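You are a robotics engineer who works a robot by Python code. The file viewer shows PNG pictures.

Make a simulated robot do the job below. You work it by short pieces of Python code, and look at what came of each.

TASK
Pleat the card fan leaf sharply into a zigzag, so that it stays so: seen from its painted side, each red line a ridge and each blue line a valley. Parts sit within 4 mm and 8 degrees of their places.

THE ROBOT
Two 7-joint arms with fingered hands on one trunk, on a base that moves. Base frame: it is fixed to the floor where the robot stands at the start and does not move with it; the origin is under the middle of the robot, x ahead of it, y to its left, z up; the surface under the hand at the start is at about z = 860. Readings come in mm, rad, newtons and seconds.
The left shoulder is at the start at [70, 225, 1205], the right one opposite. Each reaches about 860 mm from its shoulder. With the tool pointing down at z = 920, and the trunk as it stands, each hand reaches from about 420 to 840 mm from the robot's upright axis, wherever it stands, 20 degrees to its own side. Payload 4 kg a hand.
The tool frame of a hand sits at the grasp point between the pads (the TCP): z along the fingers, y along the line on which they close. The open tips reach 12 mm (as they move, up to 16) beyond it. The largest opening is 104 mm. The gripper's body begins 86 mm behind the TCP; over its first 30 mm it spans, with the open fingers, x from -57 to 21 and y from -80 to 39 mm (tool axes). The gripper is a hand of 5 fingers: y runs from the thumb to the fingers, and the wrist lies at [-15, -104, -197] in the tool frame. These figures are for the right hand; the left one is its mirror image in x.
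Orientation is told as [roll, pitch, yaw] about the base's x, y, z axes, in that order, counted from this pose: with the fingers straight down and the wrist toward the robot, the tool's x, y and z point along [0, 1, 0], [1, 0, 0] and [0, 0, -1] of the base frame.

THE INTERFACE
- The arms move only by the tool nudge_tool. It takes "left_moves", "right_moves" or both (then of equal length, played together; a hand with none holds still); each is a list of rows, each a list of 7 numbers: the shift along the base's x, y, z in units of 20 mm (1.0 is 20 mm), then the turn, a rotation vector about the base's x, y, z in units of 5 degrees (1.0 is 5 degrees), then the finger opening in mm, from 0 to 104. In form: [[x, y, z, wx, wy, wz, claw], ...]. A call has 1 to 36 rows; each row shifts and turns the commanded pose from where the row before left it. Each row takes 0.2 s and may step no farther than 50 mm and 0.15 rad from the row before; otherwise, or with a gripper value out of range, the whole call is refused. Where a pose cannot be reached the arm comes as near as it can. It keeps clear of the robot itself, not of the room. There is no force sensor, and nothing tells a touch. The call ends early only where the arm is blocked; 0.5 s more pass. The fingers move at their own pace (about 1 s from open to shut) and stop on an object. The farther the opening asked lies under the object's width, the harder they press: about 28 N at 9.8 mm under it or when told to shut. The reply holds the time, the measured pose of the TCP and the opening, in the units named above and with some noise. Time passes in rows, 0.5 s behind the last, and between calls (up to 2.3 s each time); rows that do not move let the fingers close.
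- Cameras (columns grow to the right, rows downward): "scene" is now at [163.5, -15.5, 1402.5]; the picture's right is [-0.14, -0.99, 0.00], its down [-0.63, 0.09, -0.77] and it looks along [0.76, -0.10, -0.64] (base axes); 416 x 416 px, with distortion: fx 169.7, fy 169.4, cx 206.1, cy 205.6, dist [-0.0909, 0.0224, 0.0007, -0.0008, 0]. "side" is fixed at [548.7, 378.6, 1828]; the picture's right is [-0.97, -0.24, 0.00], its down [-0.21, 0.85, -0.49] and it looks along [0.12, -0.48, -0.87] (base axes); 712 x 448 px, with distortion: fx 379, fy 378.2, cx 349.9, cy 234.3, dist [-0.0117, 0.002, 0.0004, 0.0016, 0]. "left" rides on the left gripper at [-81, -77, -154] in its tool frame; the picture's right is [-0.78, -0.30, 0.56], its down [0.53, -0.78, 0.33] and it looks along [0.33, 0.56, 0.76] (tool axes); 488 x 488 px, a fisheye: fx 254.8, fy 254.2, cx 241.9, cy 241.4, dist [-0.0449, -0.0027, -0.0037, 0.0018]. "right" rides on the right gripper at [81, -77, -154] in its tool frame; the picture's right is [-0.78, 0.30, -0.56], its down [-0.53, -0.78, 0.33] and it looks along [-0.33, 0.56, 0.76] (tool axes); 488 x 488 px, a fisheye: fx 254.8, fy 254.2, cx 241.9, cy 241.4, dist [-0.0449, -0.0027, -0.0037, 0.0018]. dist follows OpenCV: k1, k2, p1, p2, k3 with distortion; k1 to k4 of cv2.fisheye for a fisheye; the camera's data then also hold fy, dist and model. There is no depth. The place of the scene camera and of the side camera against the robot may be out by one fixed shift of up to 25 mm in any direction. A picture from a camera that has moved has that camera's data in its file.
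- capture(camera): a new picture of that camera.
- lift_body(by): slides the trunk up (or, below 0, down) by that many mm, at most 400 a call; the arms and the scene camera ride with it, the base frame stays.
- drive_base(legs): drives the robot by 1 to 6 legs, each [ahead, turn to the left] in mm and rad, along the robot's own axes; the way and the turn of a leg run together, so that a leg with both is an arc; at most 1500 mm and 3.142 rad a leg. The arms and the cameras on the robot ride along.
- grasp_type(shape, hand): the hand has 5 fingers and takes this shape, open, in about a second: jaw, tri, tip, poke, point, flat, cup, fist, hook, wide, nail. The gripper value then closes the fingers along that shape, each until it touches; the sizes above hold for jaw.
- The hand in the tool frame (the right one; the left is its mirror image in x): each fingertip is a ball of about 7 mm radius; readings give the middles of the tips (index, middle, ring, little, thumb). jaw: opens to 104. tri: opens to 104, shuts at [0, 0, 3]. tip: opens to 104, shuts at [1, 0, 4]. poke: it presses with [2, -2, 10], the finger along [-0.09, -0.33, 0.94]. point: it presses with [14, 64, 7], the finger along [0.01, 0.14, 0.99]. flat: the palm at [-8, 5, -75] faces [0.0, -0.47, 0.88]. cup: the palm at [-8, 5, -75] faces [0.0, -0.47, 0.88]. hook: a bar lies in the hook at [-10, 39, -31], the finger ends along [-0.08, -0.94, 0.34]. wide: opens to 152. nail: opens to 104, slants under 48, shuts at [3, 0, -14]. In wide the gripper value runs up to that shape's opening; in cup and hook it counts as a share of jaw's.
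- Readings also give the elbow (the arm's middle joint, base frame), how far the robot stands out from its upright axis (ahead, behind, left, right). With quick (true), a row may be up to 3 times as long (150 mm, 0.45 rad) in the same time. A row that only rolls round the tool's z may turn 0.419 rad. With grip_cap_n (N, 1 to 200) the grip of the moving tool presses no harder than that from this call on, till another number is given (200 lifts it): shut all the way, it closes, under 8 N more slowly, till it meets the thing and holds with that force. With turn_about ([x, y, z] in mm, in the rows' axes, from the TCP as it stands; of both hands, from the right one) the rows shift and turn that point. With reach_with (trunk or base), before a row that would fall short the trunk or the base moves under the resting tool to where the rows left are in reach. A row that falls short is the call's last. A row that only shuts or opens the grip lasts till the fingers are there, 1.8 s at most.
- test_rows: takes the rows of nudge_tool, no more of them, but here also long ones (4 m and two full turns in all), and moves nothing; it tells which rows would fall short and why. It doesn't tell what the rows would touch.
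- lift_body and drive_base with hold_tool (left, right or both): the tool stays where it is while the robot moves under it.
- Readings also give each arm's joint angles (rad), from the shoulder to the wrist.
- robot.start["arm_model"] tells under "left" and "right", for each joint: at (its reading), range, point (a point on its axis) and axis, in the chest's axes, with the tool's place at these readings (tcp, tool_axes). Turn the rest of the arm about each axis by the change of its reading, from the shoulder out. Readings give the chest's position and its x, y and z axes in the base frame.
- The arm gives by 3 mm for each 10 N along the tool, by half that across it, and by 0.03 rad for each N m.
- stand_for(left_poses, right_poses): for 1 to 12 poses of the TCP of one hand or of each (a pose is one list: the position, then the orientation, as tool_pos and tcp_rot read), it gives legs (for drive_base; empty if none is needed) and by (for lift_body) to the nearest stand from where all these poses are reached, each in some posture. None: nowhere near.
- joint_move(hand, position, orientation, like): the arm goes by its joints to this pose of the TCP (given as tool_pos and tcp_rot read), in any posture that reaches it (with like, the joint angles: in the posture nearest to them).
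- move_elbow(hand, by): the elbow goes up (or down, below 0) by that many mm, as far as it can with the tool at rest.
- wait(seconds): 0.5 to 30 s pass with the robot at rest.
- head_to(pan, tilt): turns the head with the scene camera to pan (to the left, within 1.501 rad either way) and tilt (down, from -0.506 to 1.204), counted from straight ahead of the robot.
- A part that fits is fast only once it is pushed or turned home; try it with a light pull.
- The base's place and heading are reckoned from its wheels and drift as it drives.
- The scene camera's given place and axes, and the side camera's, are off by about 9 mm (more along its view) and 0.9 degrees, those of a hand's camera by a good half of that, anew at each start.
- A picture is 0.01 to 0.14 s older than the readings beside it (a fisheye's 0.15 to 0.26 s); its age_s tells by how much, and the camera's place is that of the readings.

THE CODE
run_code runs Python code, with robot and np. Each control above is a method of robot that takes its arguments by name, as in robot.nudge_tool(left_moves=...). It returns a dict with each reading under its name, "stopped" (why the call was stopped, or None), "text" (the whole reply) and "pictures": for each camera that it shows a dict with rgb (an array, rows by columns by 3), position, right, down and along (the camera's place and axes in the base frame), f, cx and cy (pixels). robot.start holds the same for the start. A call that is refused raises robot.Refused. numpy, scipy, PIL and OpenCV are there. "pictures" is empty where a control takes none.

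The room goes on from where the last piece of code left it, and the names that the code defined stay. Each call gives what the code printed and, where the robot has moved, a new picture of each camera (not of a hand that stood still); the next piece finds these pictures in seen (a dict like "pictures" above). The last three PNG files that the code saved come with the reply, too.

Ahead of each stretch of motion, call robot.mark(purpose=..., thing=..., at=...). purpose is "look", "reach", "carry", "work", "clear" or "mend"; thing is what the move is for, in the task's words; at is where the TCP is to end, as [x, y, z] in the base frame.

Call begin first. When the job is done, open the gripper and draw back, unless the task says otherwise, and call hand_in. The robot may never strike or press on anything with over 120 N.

Request:
begin()

```text
The code runs in /workdir/runs/start0.
time_s: 0.0
left_tool_pos: [445.3, 307.5, 1096.6]
left_tcp_rot: [0.0, 0.0, 0.0]
left_grip_width: 103.4
left_shape: jaw
left_fingertips: [[-5.5, 57.6, 3.3], [11.4, 59.2, 4.5], [28.1, 60.4, -0.3], [42.6, 57.3, -18.5], [0.3, -59.3, 2.1]]
left_joint angles: [0.749, 1.101, -0.237, 2.293, 1.138, -1.789, 0.756]
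left_elbow: [189.8, 517.7, 1105.5]
right_tool_pos: [507.8, -161.9, 1145.1]
right_tcp_rot: [0.0, 0.001, 0.0]
right_grip_width: 103.8
right_shape: jaw
right_fingertips: [[5.7, 57.9, 3.1], [-10.7, 59.7, 4.4], [-27.9, 59.2, 0.1], [-43.3, 57.6, -18.8], [-0.1, -59.0, 1.8]]
right_joint angles: [1.827, 0.841, -1.408, 2.058, 1.283, -1.574, 1.196]
right_elbow: [295.1, -457.5, 1266.0]
trunk travel left (down, up): [-700.0, 240.0]
robot x, y, heading: [2.2, 0.8, -0.003]
stands out: [585.0, 270.0, 598.0, 526.0]
chest position: [-0.9, 0.4, 1204.3]
chest axes: [[1.0, 0.0, -0.0002], [0.0, 1.0, -0.0001], [0.0002, 0.0001, 1.0]]
head pan, tilt: [-0.136, 0.693]
at 0 s; pictures: scene, right, left, side
```

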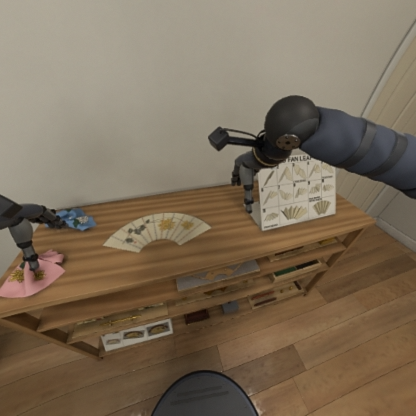

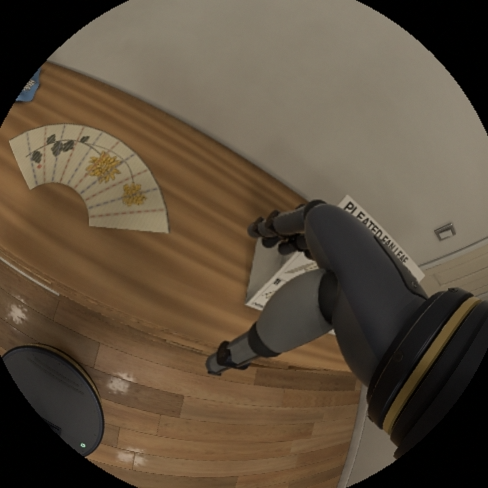

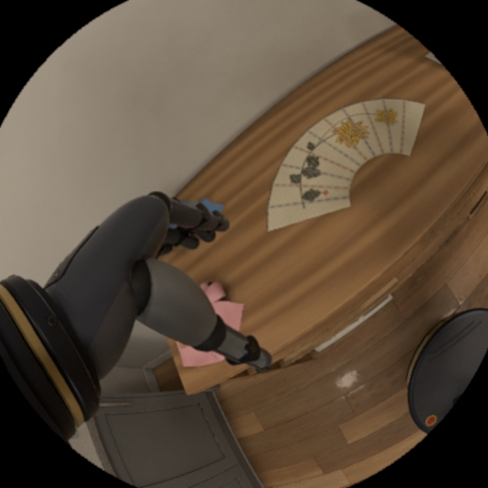

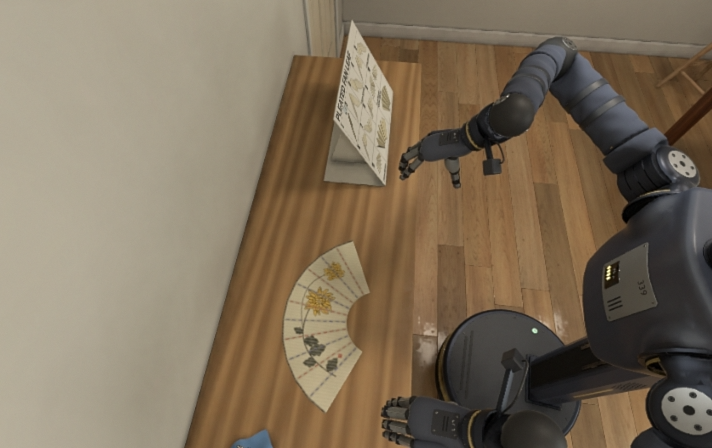

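```python
import cv2, os
from PIL import Image
print(os.getcwd())
print(robot.start.keys())
P=robot.start['pictures']
for k,v in P.items():
    print(k,{a:(b if a!='rgb' else b.shape) for a,b in v.items()})
def crop(img,x0,y0,x1,y1,s,name):
    im=Image.fromarray(img[y0:y1,x0:x1]).resize(((x1-x0)*s,(y1-y0)*s),Image.LANCZOS); im.save(name)
crop(P['scene']['rgb'],240,140,350,240,9,'a.png')
crop(P['side']['rgb'],260,220,400,430,5,'b.png')
crop(P['left']['rgb'],250,80,440,250,5,'c.png')
print(robot.start['arm_model'])
```

```text
/workdir/runs/start0
dict_keys(['stopped', 'text', 'time_s', 'left_tool_pos', 'left_tcp_rot', 'left_grip_width', 'left_shape', 'left_fingertips', 'left_joint angles', 'left_elbow', 'right_tool_pos', 'right_tcp_rot', 'right_grip_width', 'right_shape', 'right_fingertips', 'right_joint angles', 'right_elbow', 'trunk travel left (down, up)', 'robot x, y, heading', 'stands out', 'chest position', 'chest axes', 'head pan, tilt', 'pictures', 'arm_model'])
scene {'position': array([ 163.5,  -15.5, 1402.5]), 'right': array([-1.363e-01, -9.907e-01,  1.000e-04]), 'down': array([-0.6333,  0.087 , -0.769 ]), 'along': array([ 0.7618, -0.1048, -0.6392]), 'f': 169.7, 'cx': 206.1, 'cy': 205.6, 'fy': 169.4, 'dist': array([-0.0909,  0.0224,  0.0007, -0.0008,  0.    ]), 'model': 'radial', 'age_s': 0.038, 'rgb': (416, 416, 3)}
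right {'position': array([ 431.7,  -80.1, 1299.6]), 'right': array([ 0.296 , -0.7764,  0.5563]), 'down': array([-0.7771, -0.5344, -0.3325]), 'along': array([ 0.5555, -0.3339, -0.7615]), 'f': 254.8, 'cx': 241.9, 'cy': 241.4, 'fy': 254.2, 'dist': array([-0.0449, -0.0027, -0.0037,  0.0018]), 'model': 'fisheye', 'age_s': 0.207, 'rgb': (488, 488, 3)}
left {'position': array([ 367. ,  225.7, 1249.9]), 'right': array([-0.2975, -0.777 , -0.5547]), 'down': array([-0.7778,  0.5342, -0.3311]), 'along': array([ 0.5537,  0.3329, -0.7633]), 'f': 254.8, 'cx': 241.9, 'cy': 241.4, 'fy': 254.2, 'dist': array([-0.0449, -0.0027, -0.0037,  0.0018]), 'model': 'fisheye', 'age_s': 0.19, 'rgb': (488, 488, 3)}
side {'position': array([ 548.7,  378.6, 1828. ]), 'right': array([-0.9719, -0.2354,  0.    ]), 'down': array([-0.2053,  0.8475, -0.4895]), 'along': array([ 0.1152, -0.4757, -0.872 ]), 'f': 379.0, 'cx': 349.9, 'cy': 234.3, 'fy': 378.2, 'dist': array([-0.0117,  0.002 ,  0.0004,  0.0016,  0.    ]), 'model': 'radial', 'age_s': 0.043, 'rgb': (448, 712, 3)}
{'left': {'at': [0.74787, 1.10165, -0.23719, 2.29301, 1.13778, -1.78809, 0.75573], 'range': [[-1.15192, 2.96706], [-0.40143, 2.56563], [-2.56563, 2.56563], [0.03491, 2.51327], [-2.86234, 2.86234], [-2.00713, 2.00713], [-3.00197, 3.00197]], 'point': [[69.8, 154.9, 0.1], [69.8, 224.9, 0.1], [100.2, 313.2, -32.7], [188.4, 517.2, -99.1], [247.8, 462.7, -37.9], [340.2, 321.6, 88.6], [373.3, 321.7, 44.7]], 'axis': [[0.0, -1.0, -0.0001], [0.733, 0.0, 0.6802], [-0.3076, -0.892, 0.3314], [0.4175, -0.4395, -0.7953], [-0.4383, 0.6693, -0.5999], [-0.5474, -0.7282, -0.4125], [-0.6016, -0.0002, 0.7988]], 'slides': [False, False, False, False, False, False, False], 'tcp': [444.6, 306.7, -108.7], 'tool_axes': [[-0.0005, 1.0, -0.0001], [1.0, 0.0005, -0.0002],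 [-0.0002, -0.0001, -1.0]]}, 'right': {'at': [1.82719, 0.84073, -1.40918, 2.05757, 1.28212, -1.57411, 1.19538], 'range': [[-1.15192, 2.96706], [-0.40143, 2.56563], [-2.56563, 2.56563], [0.03491, 2.51327], [-2.86234, 2.86234], [-2.00713, 2.00713], [-3.00197, 3.00197]], 'point': [[69.8, -155.1, 0.1], [69.8, -225.1, 0.1], [133.7, -298.8, 16.8], [296.1, -457.8, 62.8], [342.6, -372.5, 91.1], [403.9, -176.4, 138.2], [437.0, -176.4, 94.3]], 'axis': [[0.0, -1.0, -0.0001], [0.2538, 0.0001, -0.9673], [0.6451, -0.7451, 0.1692], [-0.3664, -0.1074, 0.9242], [0.2909, 0.9303, 0.2234], [0.7429, -0.3667, 0.56], [0.6019, 0.0, -0.7986]], 'slides': [False, False, False, False, False, False, False], 'tcp': [508.4, -161.4, -59.0], 'tool_axes': [[0.0001, 1.0, 0.0001], [1.0, -0.0001, 0.0001], [0.0001, 0.0001, -1.0]]}}
at 0 s; pictures: a.png, b.png, c.png
```

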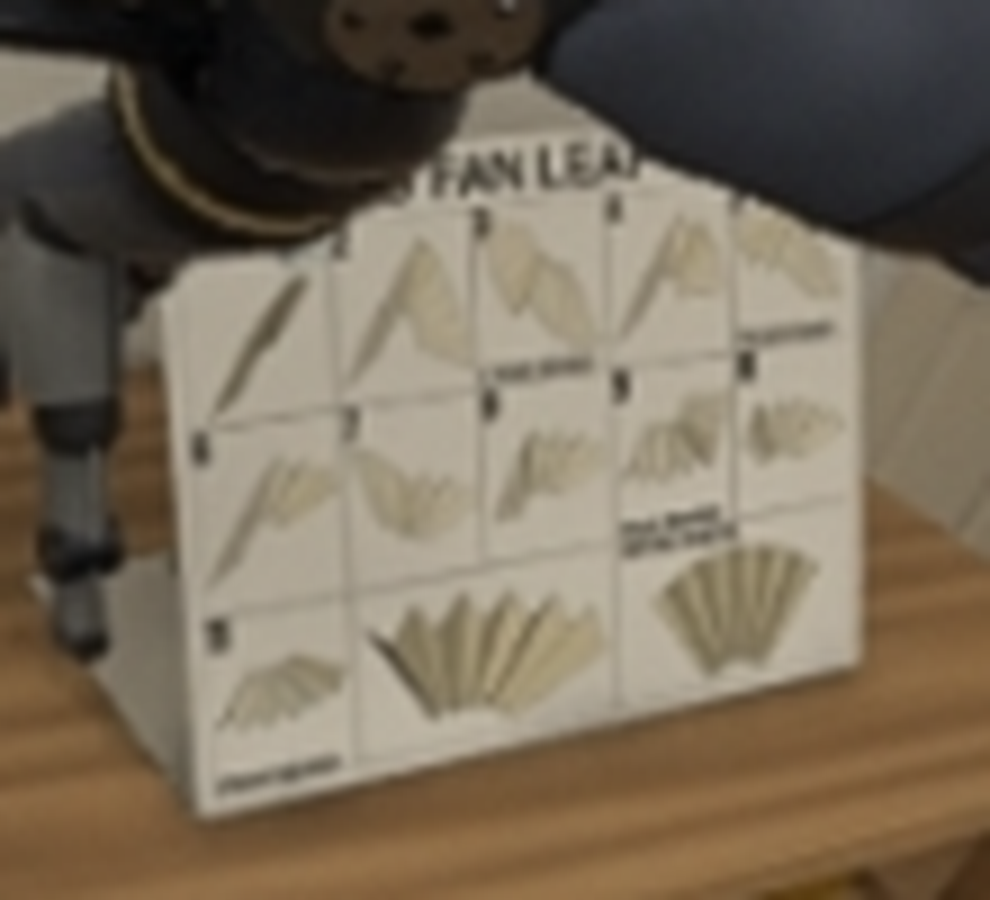

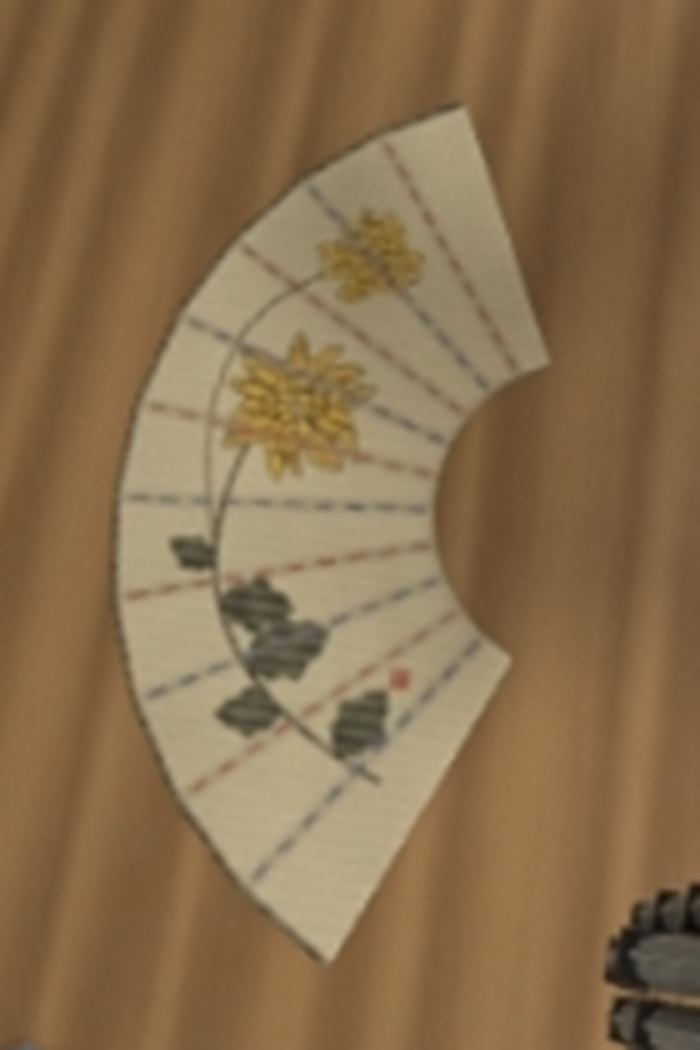

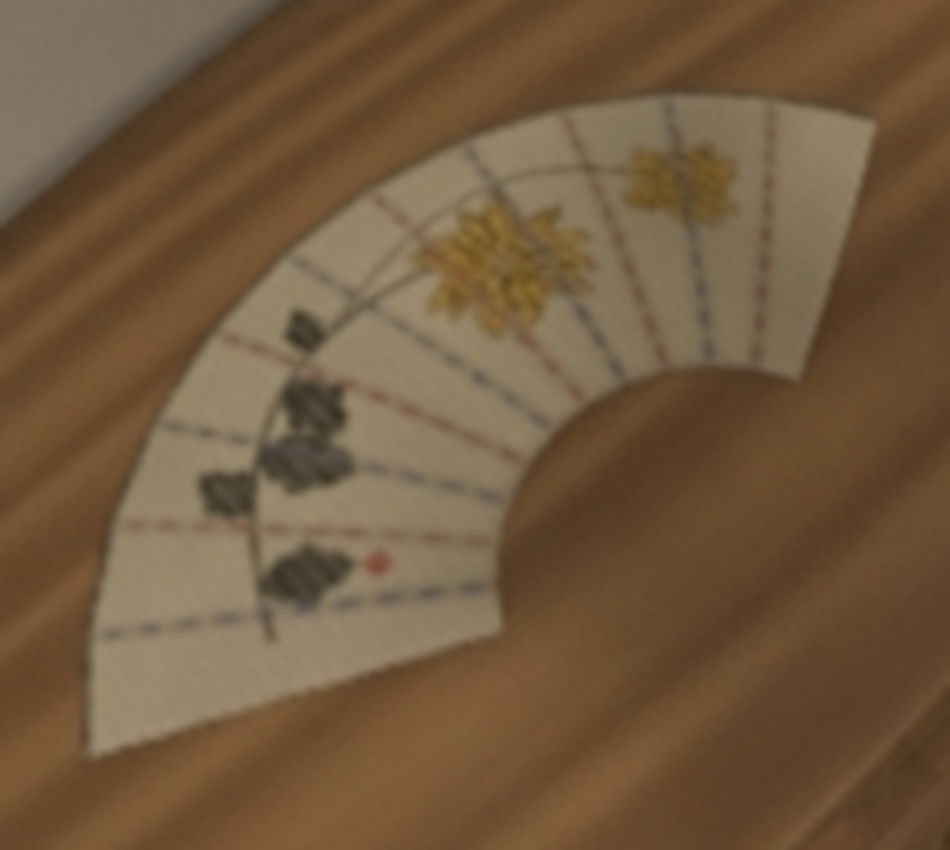

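```python
lib = r'''
import numpy as np, cv2
from PIL import Image, ImageDraw
def Rm(c): return np.array([c['right'],c['down'],c['along']],float)
def proj(c,X):
    X=np.asarray(X,float); sh=X.shape[:-1]; X=X.reshape(-1,3)
    p=(X-c['position'])@Rm(c).T
    d=c['dist']; fx=c['f']; fy=c.get('fy',fx)
    if c['model']=='fisheye':
        r=np.hypot(p[:,0],p[:,1]); th=np.arctan2(r,p[:,2])
        td=th*(1+d[0]*th**2+d[1]*th**4+d[2]*th**6+d[3]*th**8)
        s=td/np.maximum(r,1e-9); x=p[:,0]*s; y=p[:,1]*s
    else:
        a=p[:,0]/p[:,2]; b=p[:,1]/p[:,2]; r2=a*a+b*b
        k=1+d[0]*r2+d[1]*r2**2+d[4]*r2**3
        x=a*k+2*d[2]*a*b+d[3]*(r2+2*a*a); y=b*k+d[2]*(r2+2*b*b)+2*d[3]*a*b
    return np.stack([fx*x+c['cx'],fy*y+c['cy']],-1).reshape(sh+(2,))
def ray(c,uv):
    uv=np.asarray(uv,float).reshape(-1,2); d=c['dist']; fx=c['f']; fy=c.get('fy',fx)
    x=(uv[:,0]-c['cx'])/fx; y=(uv[:,1]-c['cy'])/fy
    if c['model']=='fisheye':
        td=np.hypot(x,y); th=td.copy()
        for i in range(30): th=td/(1+d[0]*th**2+d[1]*th**4+d[2]*th**6+d[3]*th**8)
        s=np.sin(th)/np.maximum(td,1e-9); p=np.stack([x*s,y*s,np.cos(th)],-1)
    else:
        a=x.copy(); b=y.copy()
        for i in range(30):
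            r2=a*a+b*b; k=1+d[0]*r2+d[1]*r2**2+d[4]*r2**3
            a=(x-2*d[2]*a*b-d[3]*(r2+2*a*a))/k; b=(y-d[2]*(r2+2*b*b)-2*d[3]*a*b)/k
        p=np.stack([a,b,np.ones_like(a)],-1); p/=np.linalg.norm(p,axis=1)[:,None]
    return p@np.linalg.inv(Rm(c)).T
def onz(c,uv,z):
    r=ray(c,uv); t=(z-c['position'][2])/r[:,2]; return c['position']+r*t[:,None]
def tri(obs):
    A=np.zeros((3,3)); b=np.zeros(3); L=[]
    for c,uv in obs:
        r=ray(c,uv)[0]; r/=np.linalg.norm(r); M=np.eye(3)-np.outer(r,r); A+=M; b+=M@c['position']; L.append((M,c['position']))
    X=np.linalg.solve(A,b); return X,[float(np.linalg.norm(M@(X-p))) for M,p in L]
def ortho(c,x0,x1,y0,y1,z,s=3,img=None):
    # up = +x, left = +y
    xs=x1-np.arange(int((x1-x0)*s))/s; ys=y1-np.arange(int((y1-y0)*s))/s
    G=np.stack(np.broadcast_arrays(xs[:,None],ys[None,:],z),-1)
    uv=proj(c,G).astype(np.float32)
    return cv2.remap(c['rgb'] if img is None else img,uv[...,0],uv[...,1],cv2.INTER_CUBIC)
def grid(im,x0,x1,y0,y1,s,st=20):
    I=Image.fromarray(im); D=ImageDraw.Draw(I,'RGBA')
    for x in range(int(np.ceil(x0/st))*st,int(x1)+1,st):
        v=(x1-x)*s; D.line([(0,v),(I.size[0],v)],fill=(0,255,255,60)); D.text((2,v),str(x),fill=(255,255,255,255))
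    for y in range(int(np.ceil(y0/st))*st,int(y1)+1,st):
        u=(y1-y)*s; D.line([(u,0),(u,I.size[1])],fill=(0,255,255,60)); D.text((u+2,2),str(y),fill=(255,255,255,255))
    return np.array(I)
def crop(img,x0,y0,x1,y1,s,name=None):
    im=Image.fromarray(img[y0:y1,x0:x1]).resize((int((x1-x0)*s),int((y1-y0)*s)),Image.LANCZOS)
    if name: im.save(name)
    return np.array(im)
def save(a,name): Image.fromarray(np.clip(a,0,255).astype(np.uint8)).save(name)
'''
open('lib.py','w').write(lib); exec(lib)
def avgcap(cam,n=6):
    L=[robot.capture(camera=cam)['pictures'][cam] for i in range(n)]
    c=dict(L[-1]); c['rgb']=np.clip(np.mean([l['rgb'].astype(float) for l in L],0)+.5,0,255).astype(np.uint8)
    for k in ['position','right','down','along']: c[k]=np.mean([l[k] for l in L],0)
    return c
A0={k:avgcap(k,4) for k in ['scene','side','left','right']}
ims=[grid(ortho(A0[k],440,720,-100,280,860,2),440,720,-100,280,2) for k in A0]
save(np.vstack([np.hstack(ims[:2]),np.hstack(ims[2:])]),'a.png')
crop(A0['side']['rgb'],320,10,410,200,6,'b.png')
crop(A0['scene']['rgb'],250,145,345,235,10,'c.png')
```

```text
at 0 s; pictures: a.png, b.png, c.png
```

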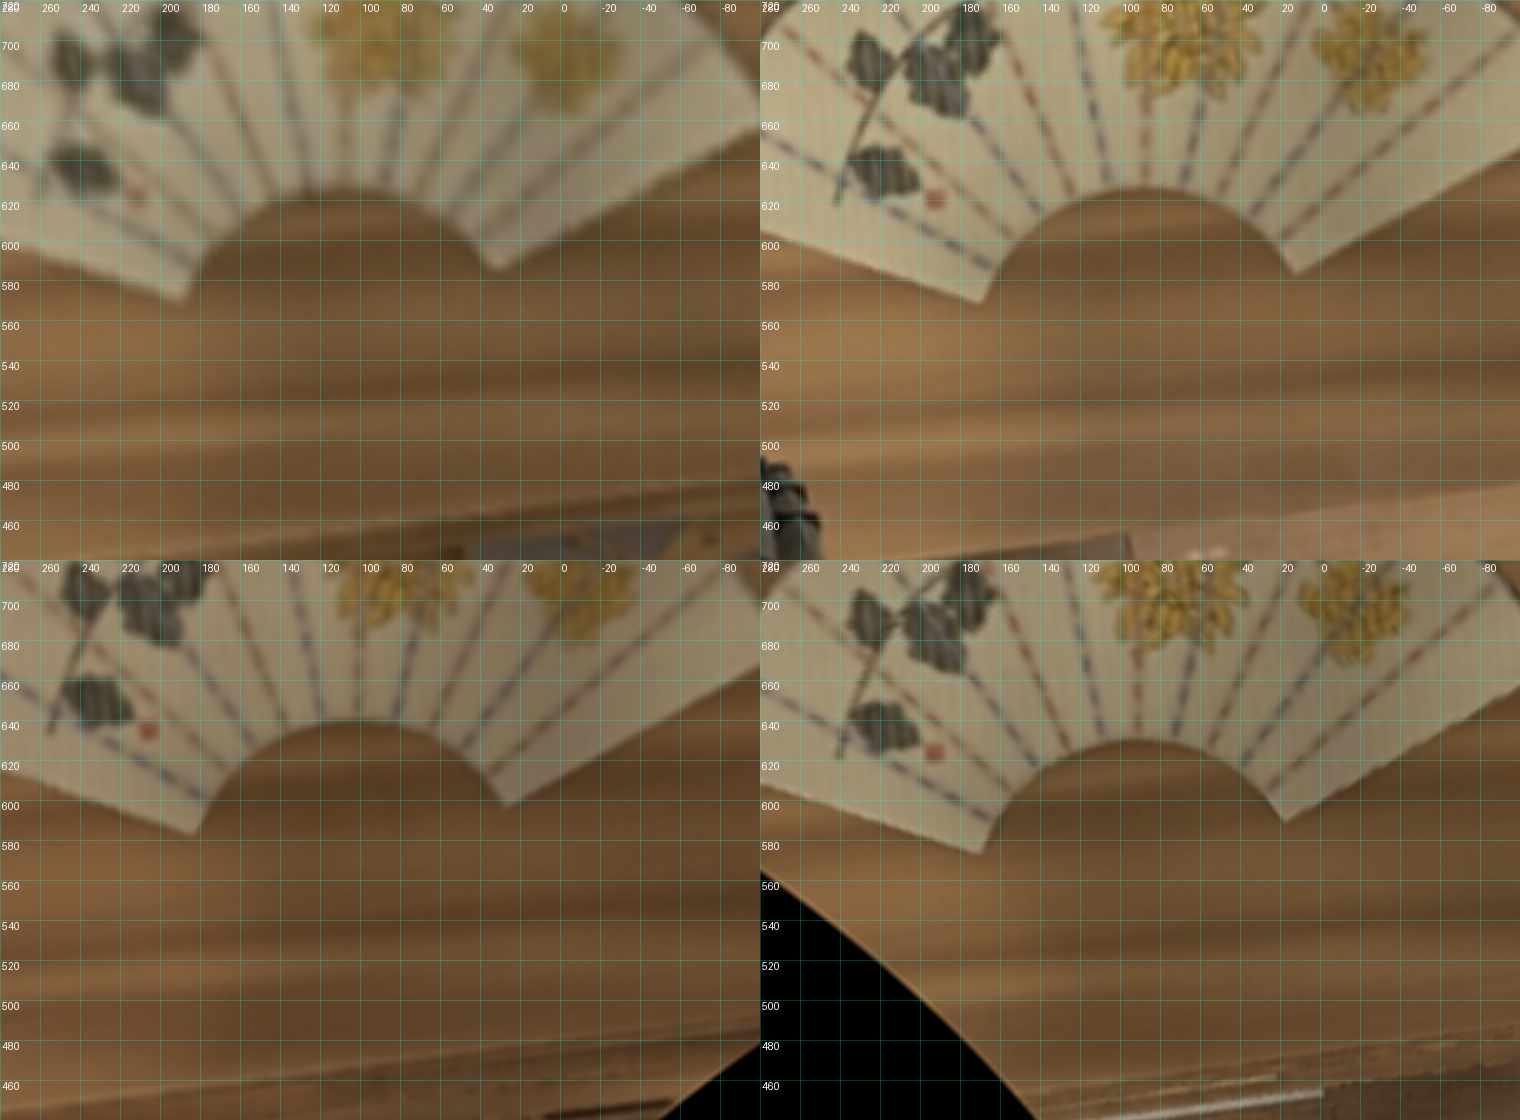

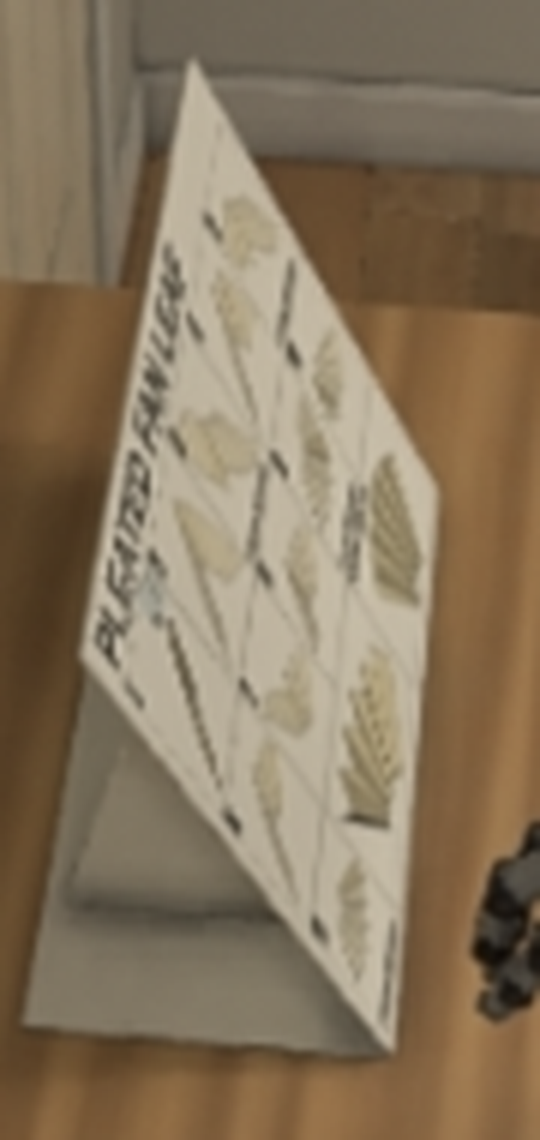

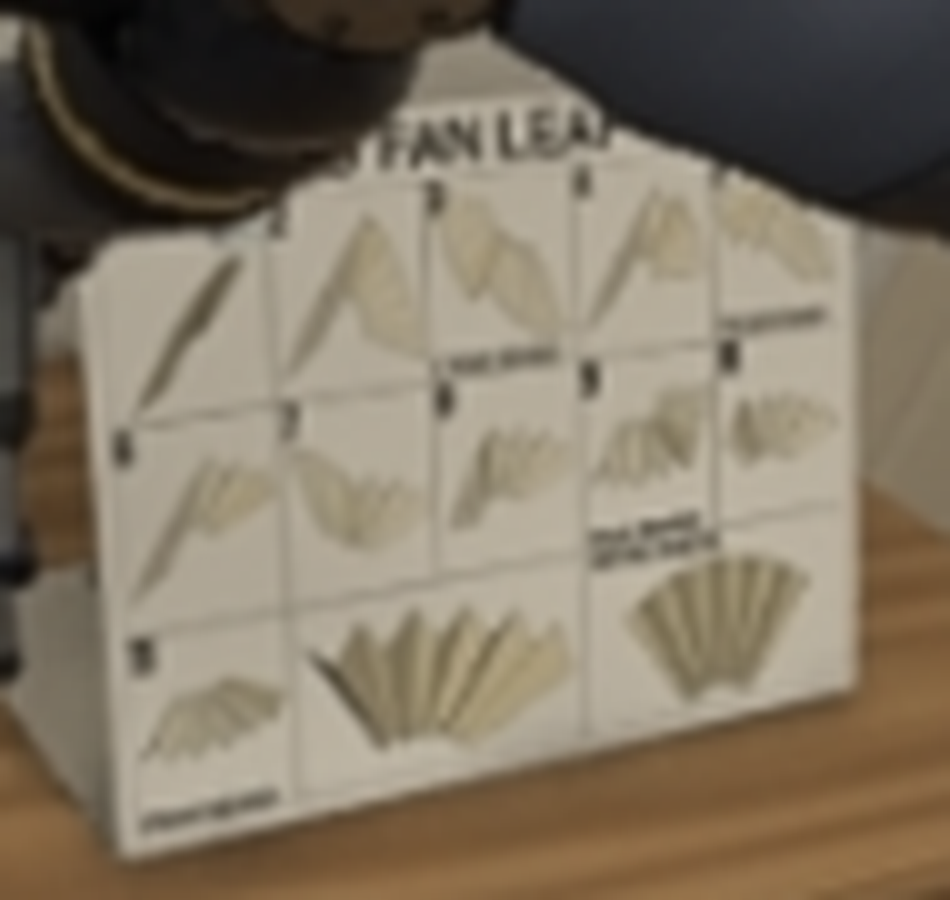

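```python
ims=[grid(ortho(A0[k],440,820,-160,360,860,1.5),440,820,-160,360,1.5,st=40) for k in A0]
save(np.vstack([np.hstack(ims[:2]),np.hstack(ims[2:])]),'a.png')
crop(A0['right']['rgb'],0,110,190,250,6,'b.png')
crop(A0['scene']['rgb'],90,200,230,270,8,'c.png')
```

```text
at 0 s; pictures: a.png, b.png, c.png
```

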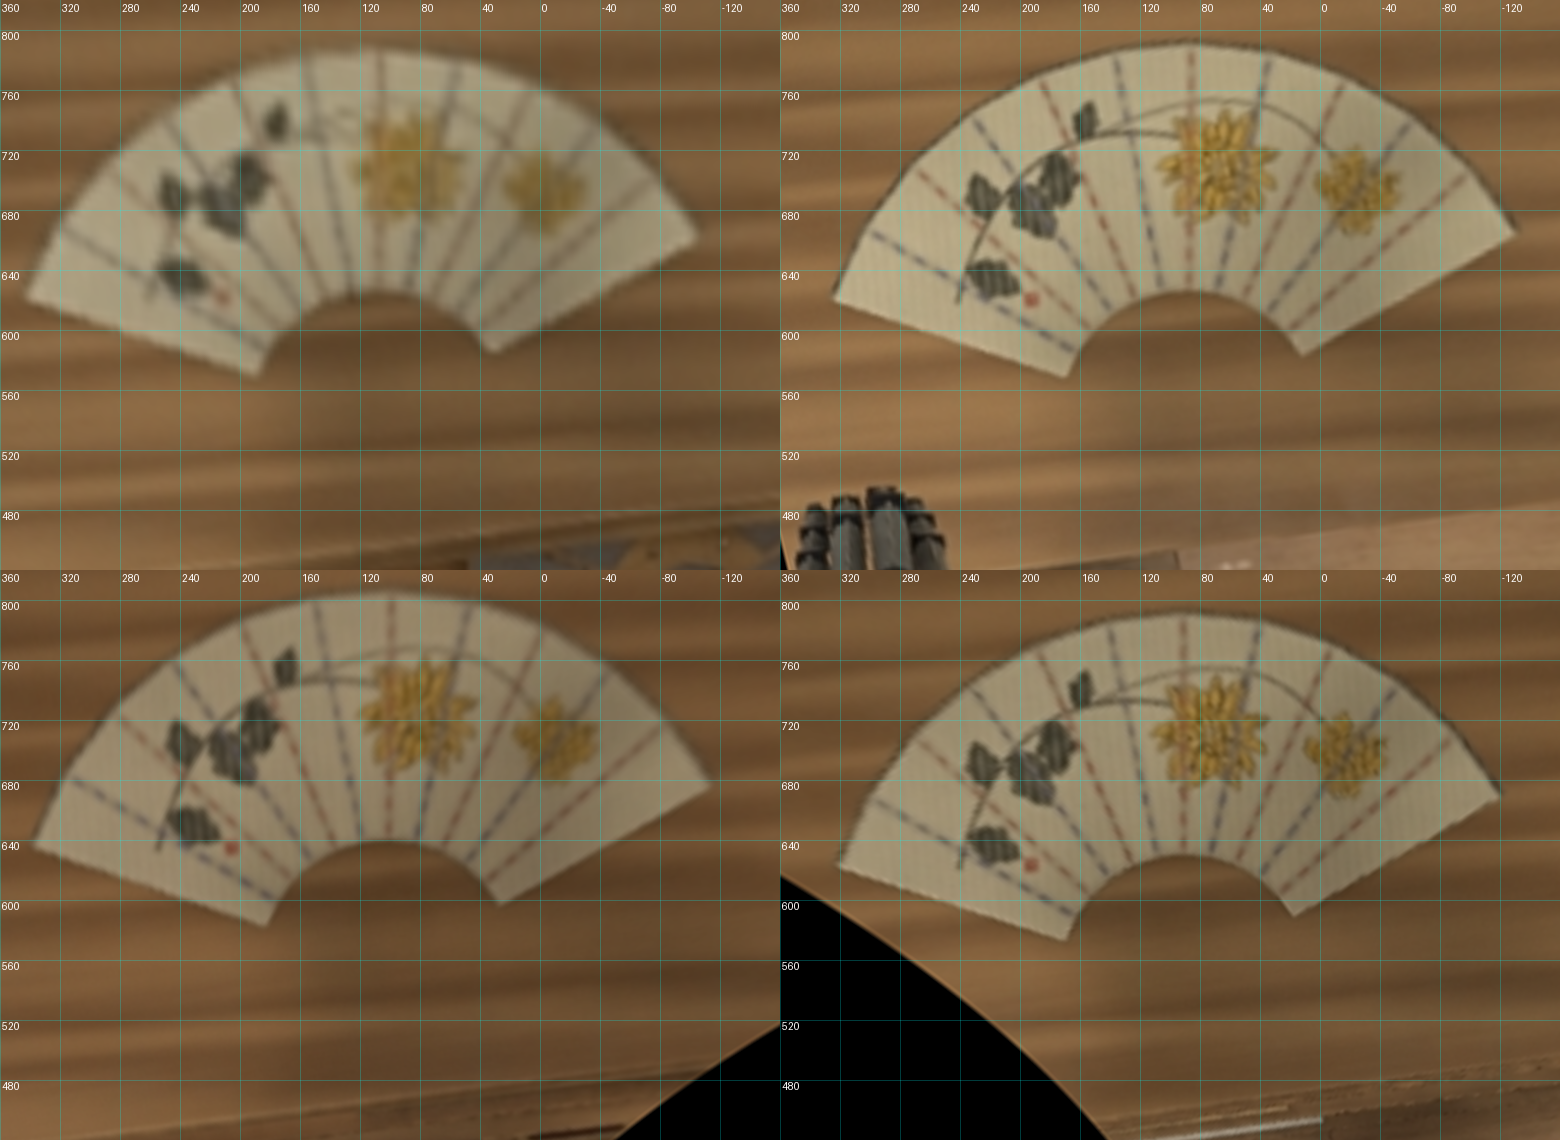

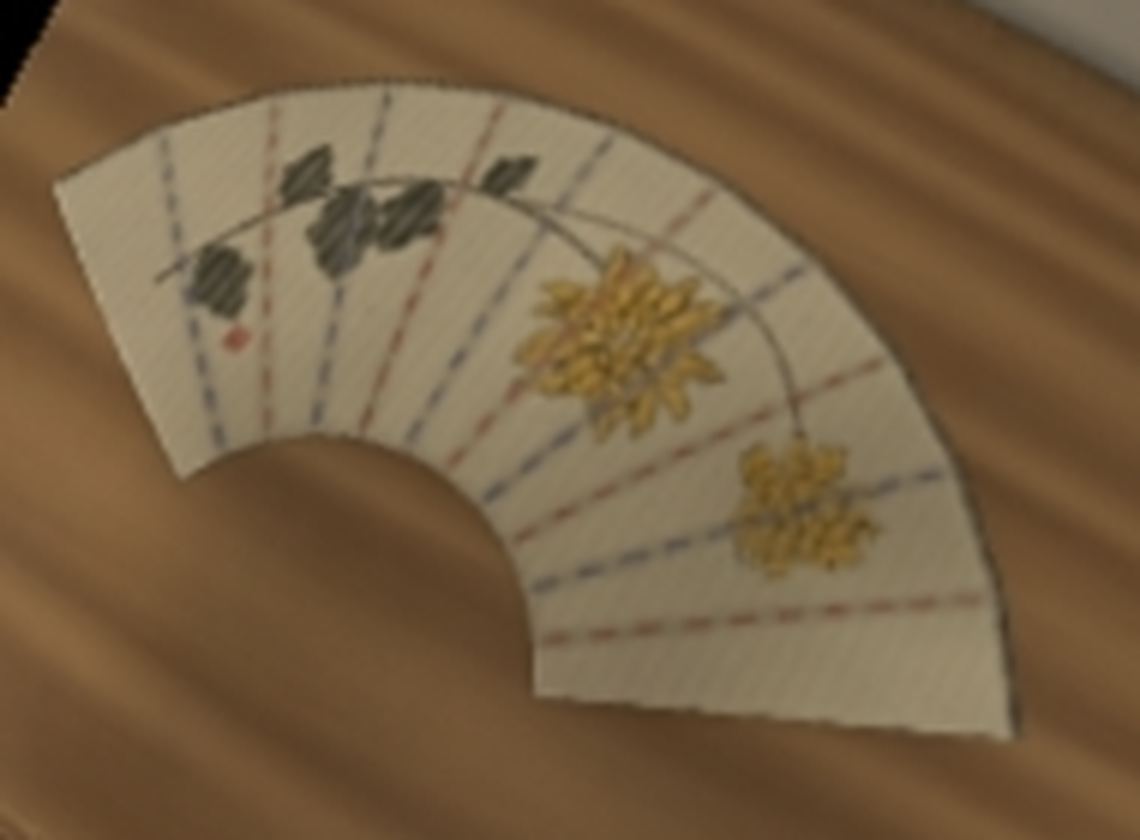

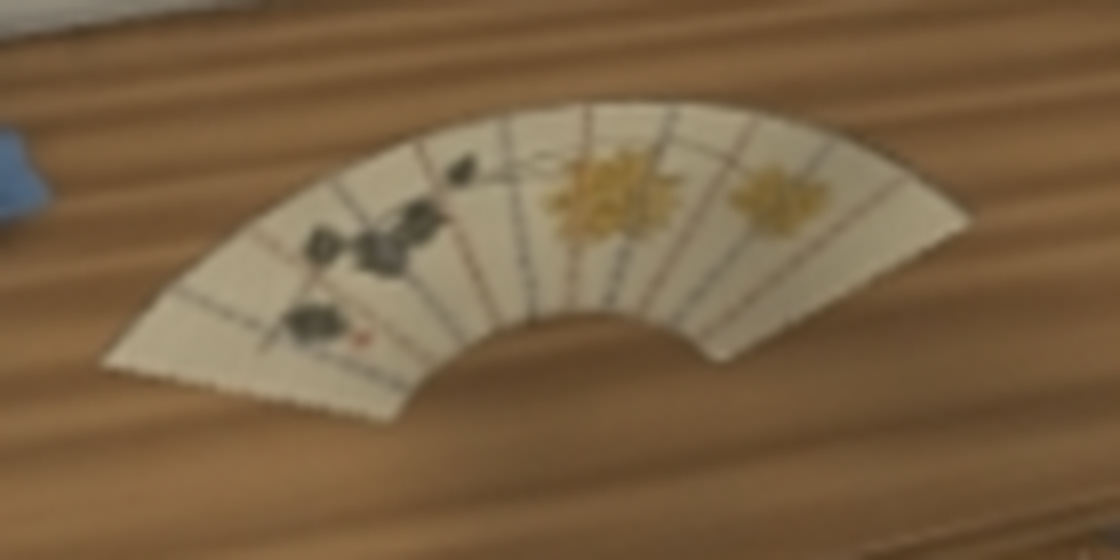

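```python
from scipy.optimize import least_squares
from scipy.spatial.transform import Rotation as Rot
def o2w(u,v,x1=820,y1=360,s=1.5): return np.array([x1-v/s,y1-u/s,860])
cor={'scene':[(24,299),(260,377),(492,354),(700,238)],'side':[(833-780,300),(1067-780,378),(1302-780,357),(1518-780,234)],
'left':[(33,845-570),(268,927-570),(500,906-570),(712,786-570)],'right':[(836-780,866-570),(1067-780,941-570),(1293-780,917-570),(1501-780,797-570)]}
px={k:np.array([proj(A0[k],o2w(*p)) for p in v]) for k,v in cor.items()}
for i in range(4):
    print(i,tri([(A0[k],px[k][i]) for k in px]),tri([(A0[k],px[k][i]) for k in ['left','right']]))
for k in cor:
    W=np.array([o2w(*p) for p in cor[k]]); print(k,np.linalg.norm(W[0]-W[3]),np.linalg.norm(W[1]-W[2]),np.linalg.norm(W[0]-W[1]),np.linalg.norm(W[2]-W[3]))
print('card BL',tri([(A0['scene'],(262.3,230.5)),(A0['side'],(385.3,185.3))]))
print('card BR',tri([(A0['scene'],(335.5,213.8)),(A0['side'],(393,92))]))
print('card TL',tri([(A0['scene'],(257.8,172.5)),(A0['side'],(333.5,119.5))]))
ims=[grid(ortho(A0[k],380,940,-620,760,860,1),380,940,-620,760,1,st=100) for k in ['scene','side']]
save(np.vstack(ims),'a.png')
crop(A0['left']['rgb'],130,170,300,400,5,'b.png')
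crop(A0['right']['rgb'],190,180,420,400,5,'c.png')
```

```text
0 (array([621.20183042, 330.32224918, 866.63598659]), [11.100221816767277, 5.547048789784728, 9.87506630900001, 10.235093457862533]) (array([633.8885395 , 336.8818801 , 851.47287557]), [7.50938693162388, 7.509386931623919])
1 (array([571.13022219, 176.48678231, 864.10500192]), [10.242793304877312, 7.507572691233218, 9.44886454909689, 8.963539425540525]) (array([582.27669393, 178.5763515 , 847.99212977]), [5.806633571502584, 5.806633571502189])
2 (array([585.51327995,  23.49328084, 865.97976141]), [9.552509834956238, 9.43893005511703, 9.321048777277579, 6.819914890369944]) (array([596.44302134,  21.63914728, 850.88802826]), [4.441449073006918, 4.441449073006938])
3 (array([ 664.80569005, -115.43811854,  866.38329056]), [11.32056300509776, 11.876730585798498, 8.814595503864322, 4.6229346881428475]) (array([ 676.77279692, -120.36805239,  853.00239162]), [3.972653719090649, 3.9726537190905464])
scene 452.49775935602406 155.42486573547004 165.7038858258242 158.77307356377813
side 458.7814778785696 157.29095474452572 164.43843832875575 165.71059109181888
left 454.3723387511857 155.29899477388054 165.93037361763783 162.40415977157457
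right 445.7134106625517 151.5138424185871 161.91355718407277 160.08886421123879
card BL (array([ 606.45206185, -324.4959274 ,  874.73803317]), [10.721468386703133, 10.721468386703101])
card BR (array([ 663.94344945, -750.42418437,  864.88451917]), [14.492043960912945, 14.492043960912822])
card TL (array([ 771.41034243, -340.681673  , 1071.79000551]), [26.132694706501404, 26.1326947065017])
at 0 s; pictures: a.png, b.png, c.png
```

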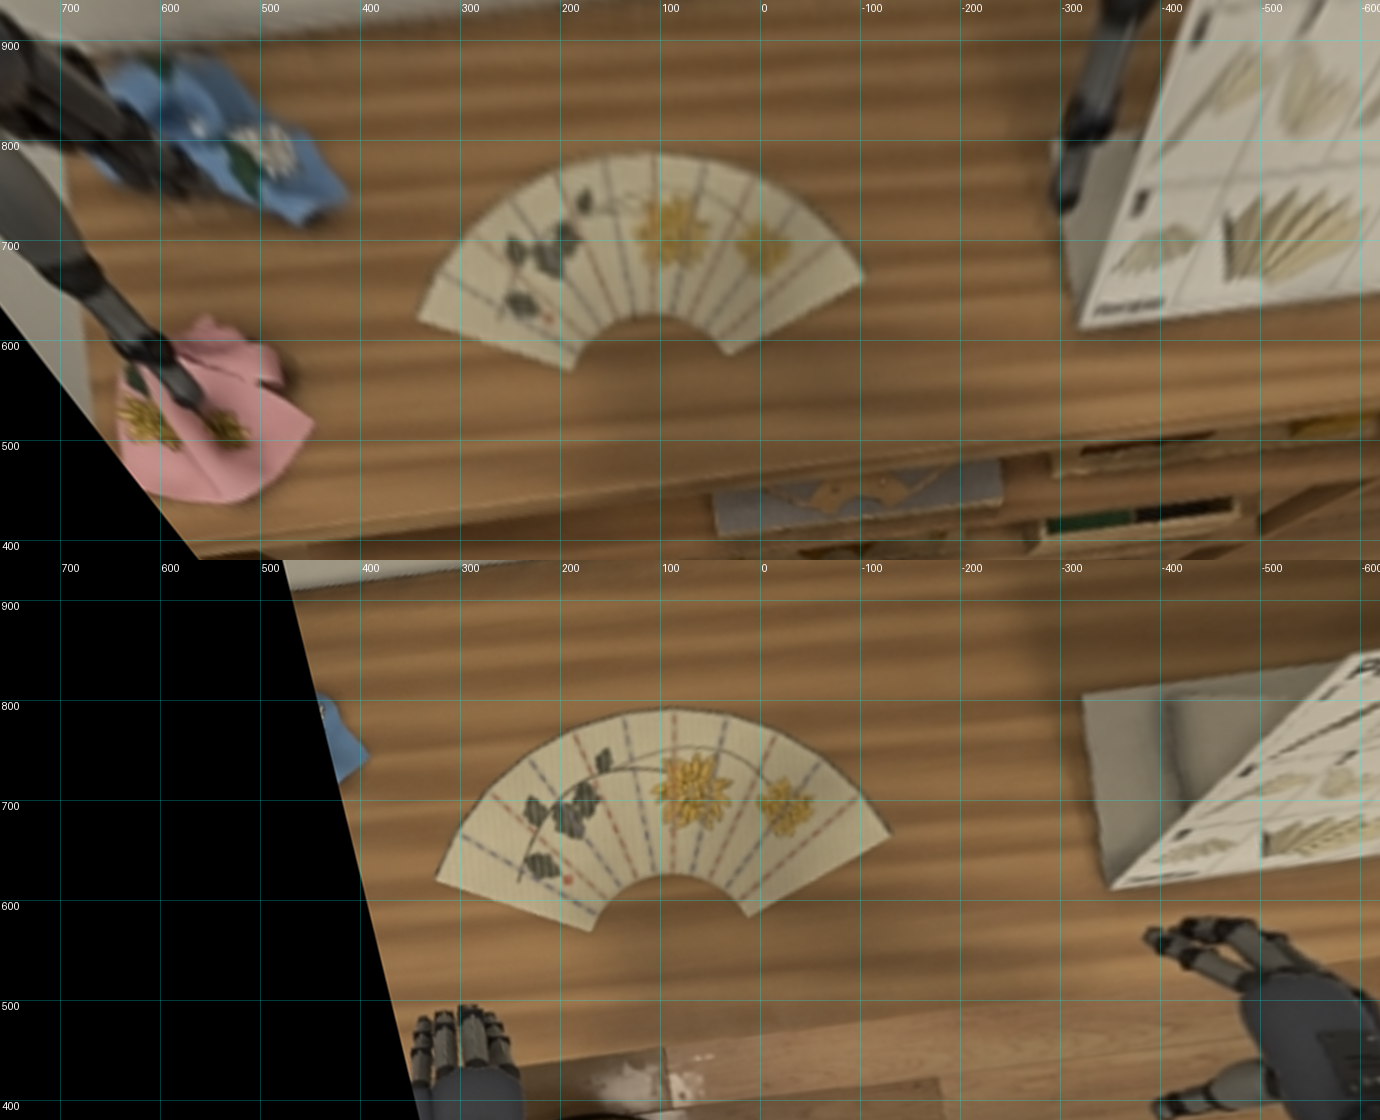

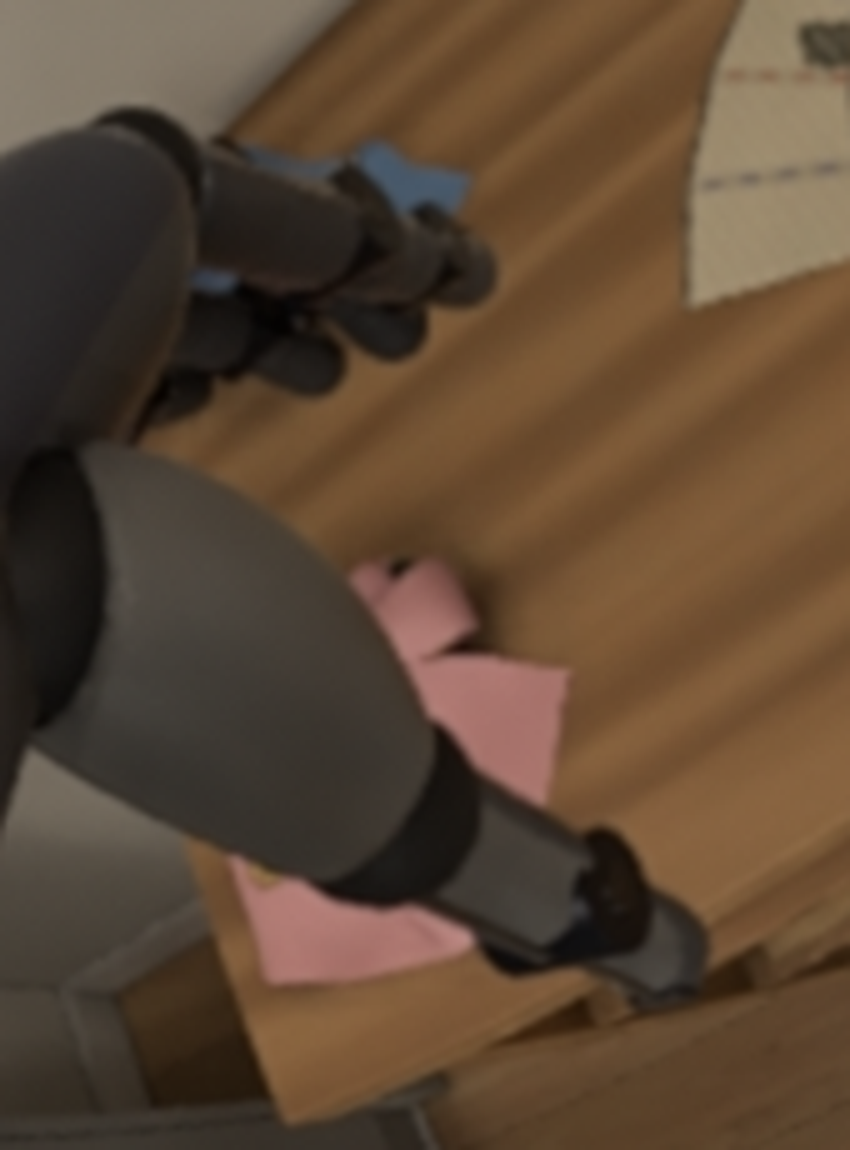

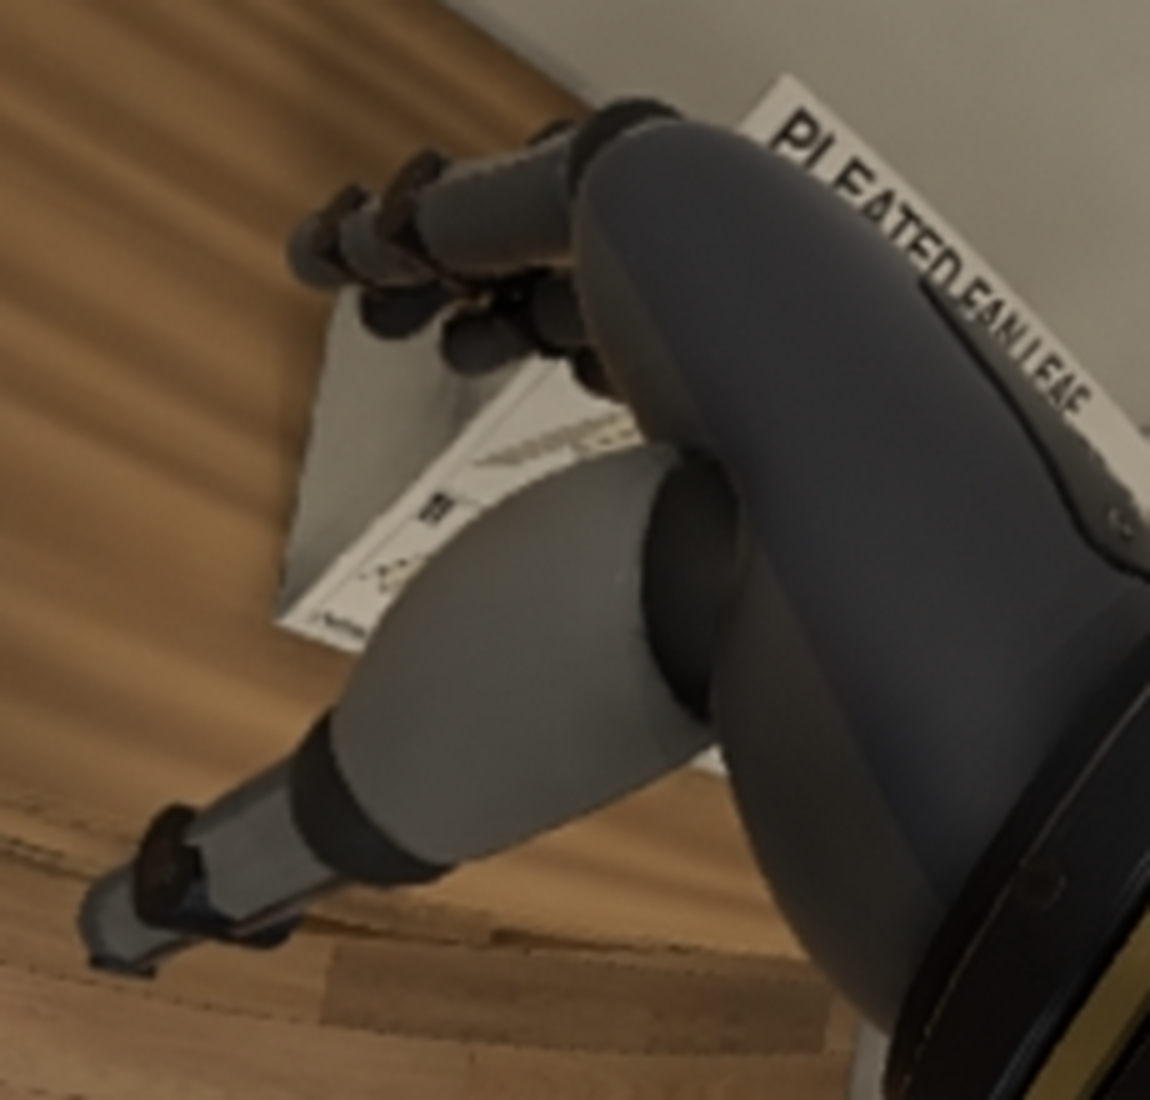

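```python
lib2=r'''
from scipy.spatial.transform import Rotation as Rot, Slerp
from scipy.optimize import least_squares
R0=np.array([[0,1,0],[1,0,0],[0,0,-1.]]).T
def rpy2R(r): return Rot.from_euler('xyz',r).as_matrix()@R0
def R2rpy(R): return Rot.from_matrix(R@R0.T).as_euler('xyz')
def deg(r,p,y): return rpy2R(np.radians([r,p,y]))
def rv(v): return Rot.from_rotvec(v).as_matrix()
def unit(v): v=np.asarray(v,float); return v/np.linalg.norm(v)
def meas(r,h): return np.array(r[h+'_tool_pos'],float),rpy2R(r[h+'_tcp_rot'])
def interp(p0,R0_,g0,p1,R1,g1,step=25,astep=0.12,n=None):
    w=Rot.from_matrix(R1@R0_.T).as_rotvec()
    if n is None: n=max(1,int(np.ceil(max(np.linalg.norm(p1-p0)/step,np.linalg.norm(w)/astep)-1e-6)))
    return [(p0+(p1-p0)*t,rv(w*t)@R0_,g0+(g1-g0)*t) for t in np.arange(1,n+1)/n]
def path(h,wps,step=25,astep=0.12,start=None):
    cur=CMD[h] if start is None else start; out=[]
    for w in wps:
        p=cur[0] if w[0] is None else np.array(w[0],float); R=cur[1] if w[1] is None else w[1]; g=cur[2] if w[2] is None else w[2]
        out+=interp(cur[0],cur[1],cur[2],p,R,g,step,astep,w[3] if len(w)>3 else None); cur=out[-1]
    return out
def torows(cur,P):
    rows=[]
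    for p,R,g in P:
        rows.append([float(x) for x in list((p-cur[0])/20)+list(np.degrees(Rot.from_matrix(R@cur[1].T).as_rotvec())/5)+[g]]); cur=(p,R,g)
    return rows
def show(r,hs=('left','right')):
    for h in hs:
        p,R=meas(r,h); c=CMD[h]
        print(h,'pos',np.round(p,1),'rpy',np.round(np.degrees(r[h+'_tcp_rot']),1),'grip',r[h+'_grip_width'],'err',np.round(p-c[0],1),np.round(np.degrees(Rot.from_matrix(R@c[1].T).as_rotvec()),1),'q',np.round(r[h+'_joint angles'],2))
    if r['stopped']: print('STOPPED',r['stopped'])
def go(left=None,right=None,quiet=False,**kw):
    global LAST
    D={k:v for k,v in (('left',left),('right',right)) if v}
    n=max(len(v) for v in D.values())
    for k in D: D[k]=list(D[k])+[D[k][-1]]*(n-len(D[k]))
    for i in range(0,n,36):
        r=robot.nudge_tool(**{k+'_moves':torows(CMD[k],v[i:i+36]) for k,v in D.items()},**kw); LAST=r
        for k,v in D.items(): CMD[k]=v[i:i+36][-1]
        if r['stopped']: print(r['text']); break
    if not quiet: show(r,list(D))
    return r
def test(left=None,right=None):
    D={k:v for k,v in (('left',left),('right',right)) if v}
    n=max(len(v) for v in D.values())
    for k in D: D[k]=list(D[k])+[D[k][-1]]*(n-len(D[k]))
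    r=robot.test_rows(**{k+'_moves':torows(CMD[k],v) for k,v in D.items()}); return r['text']
'''
open('lib2.py','w').write(lib2); exec(lib2)
np.set_printoptions(suppress=True,linewidth=160)
CMD={h:meas(robot.start,h)+(104.,) for h in ['left','right']}
for h in CMD: CMD[h]=(CMD[h][0],R0.copy(),104.)
Pth=path('right',[([470,-470,1020],deg(0,-8,-22),104)],step=35)
print(test(right=Pth))
robot.mark(purpose='look',thing='instruction card for the fan leaf',at=[470,-470,1020])
r=go(right=Pth)
C1=avgcap('right',4)
crop(C1['rgb'],60,0,440,280,4,'a.png')
```

```text
every row is in reach
right fingertips at the last pose, as now bent (base frame): [[526.0, -485.0, 1026.0], [521.0, -502.0, 1025.0], [514.0, -517.0, 1029.0], [504.0, -529.0, 1048.0], [417.0, -448.0, 1011.0]]
right pos [ 471.3 -469.  1021.8] rpy [  0.   -7.8 -22.2] grip 103.8 err [1.3 1.  1.8] [ 0.1  0.1 -0.2] q [ 1.48  1.66 -1.49  2.13  0.92 -1.07  1.03]
at 3 s; pictures: scene, right, side, a.png
```

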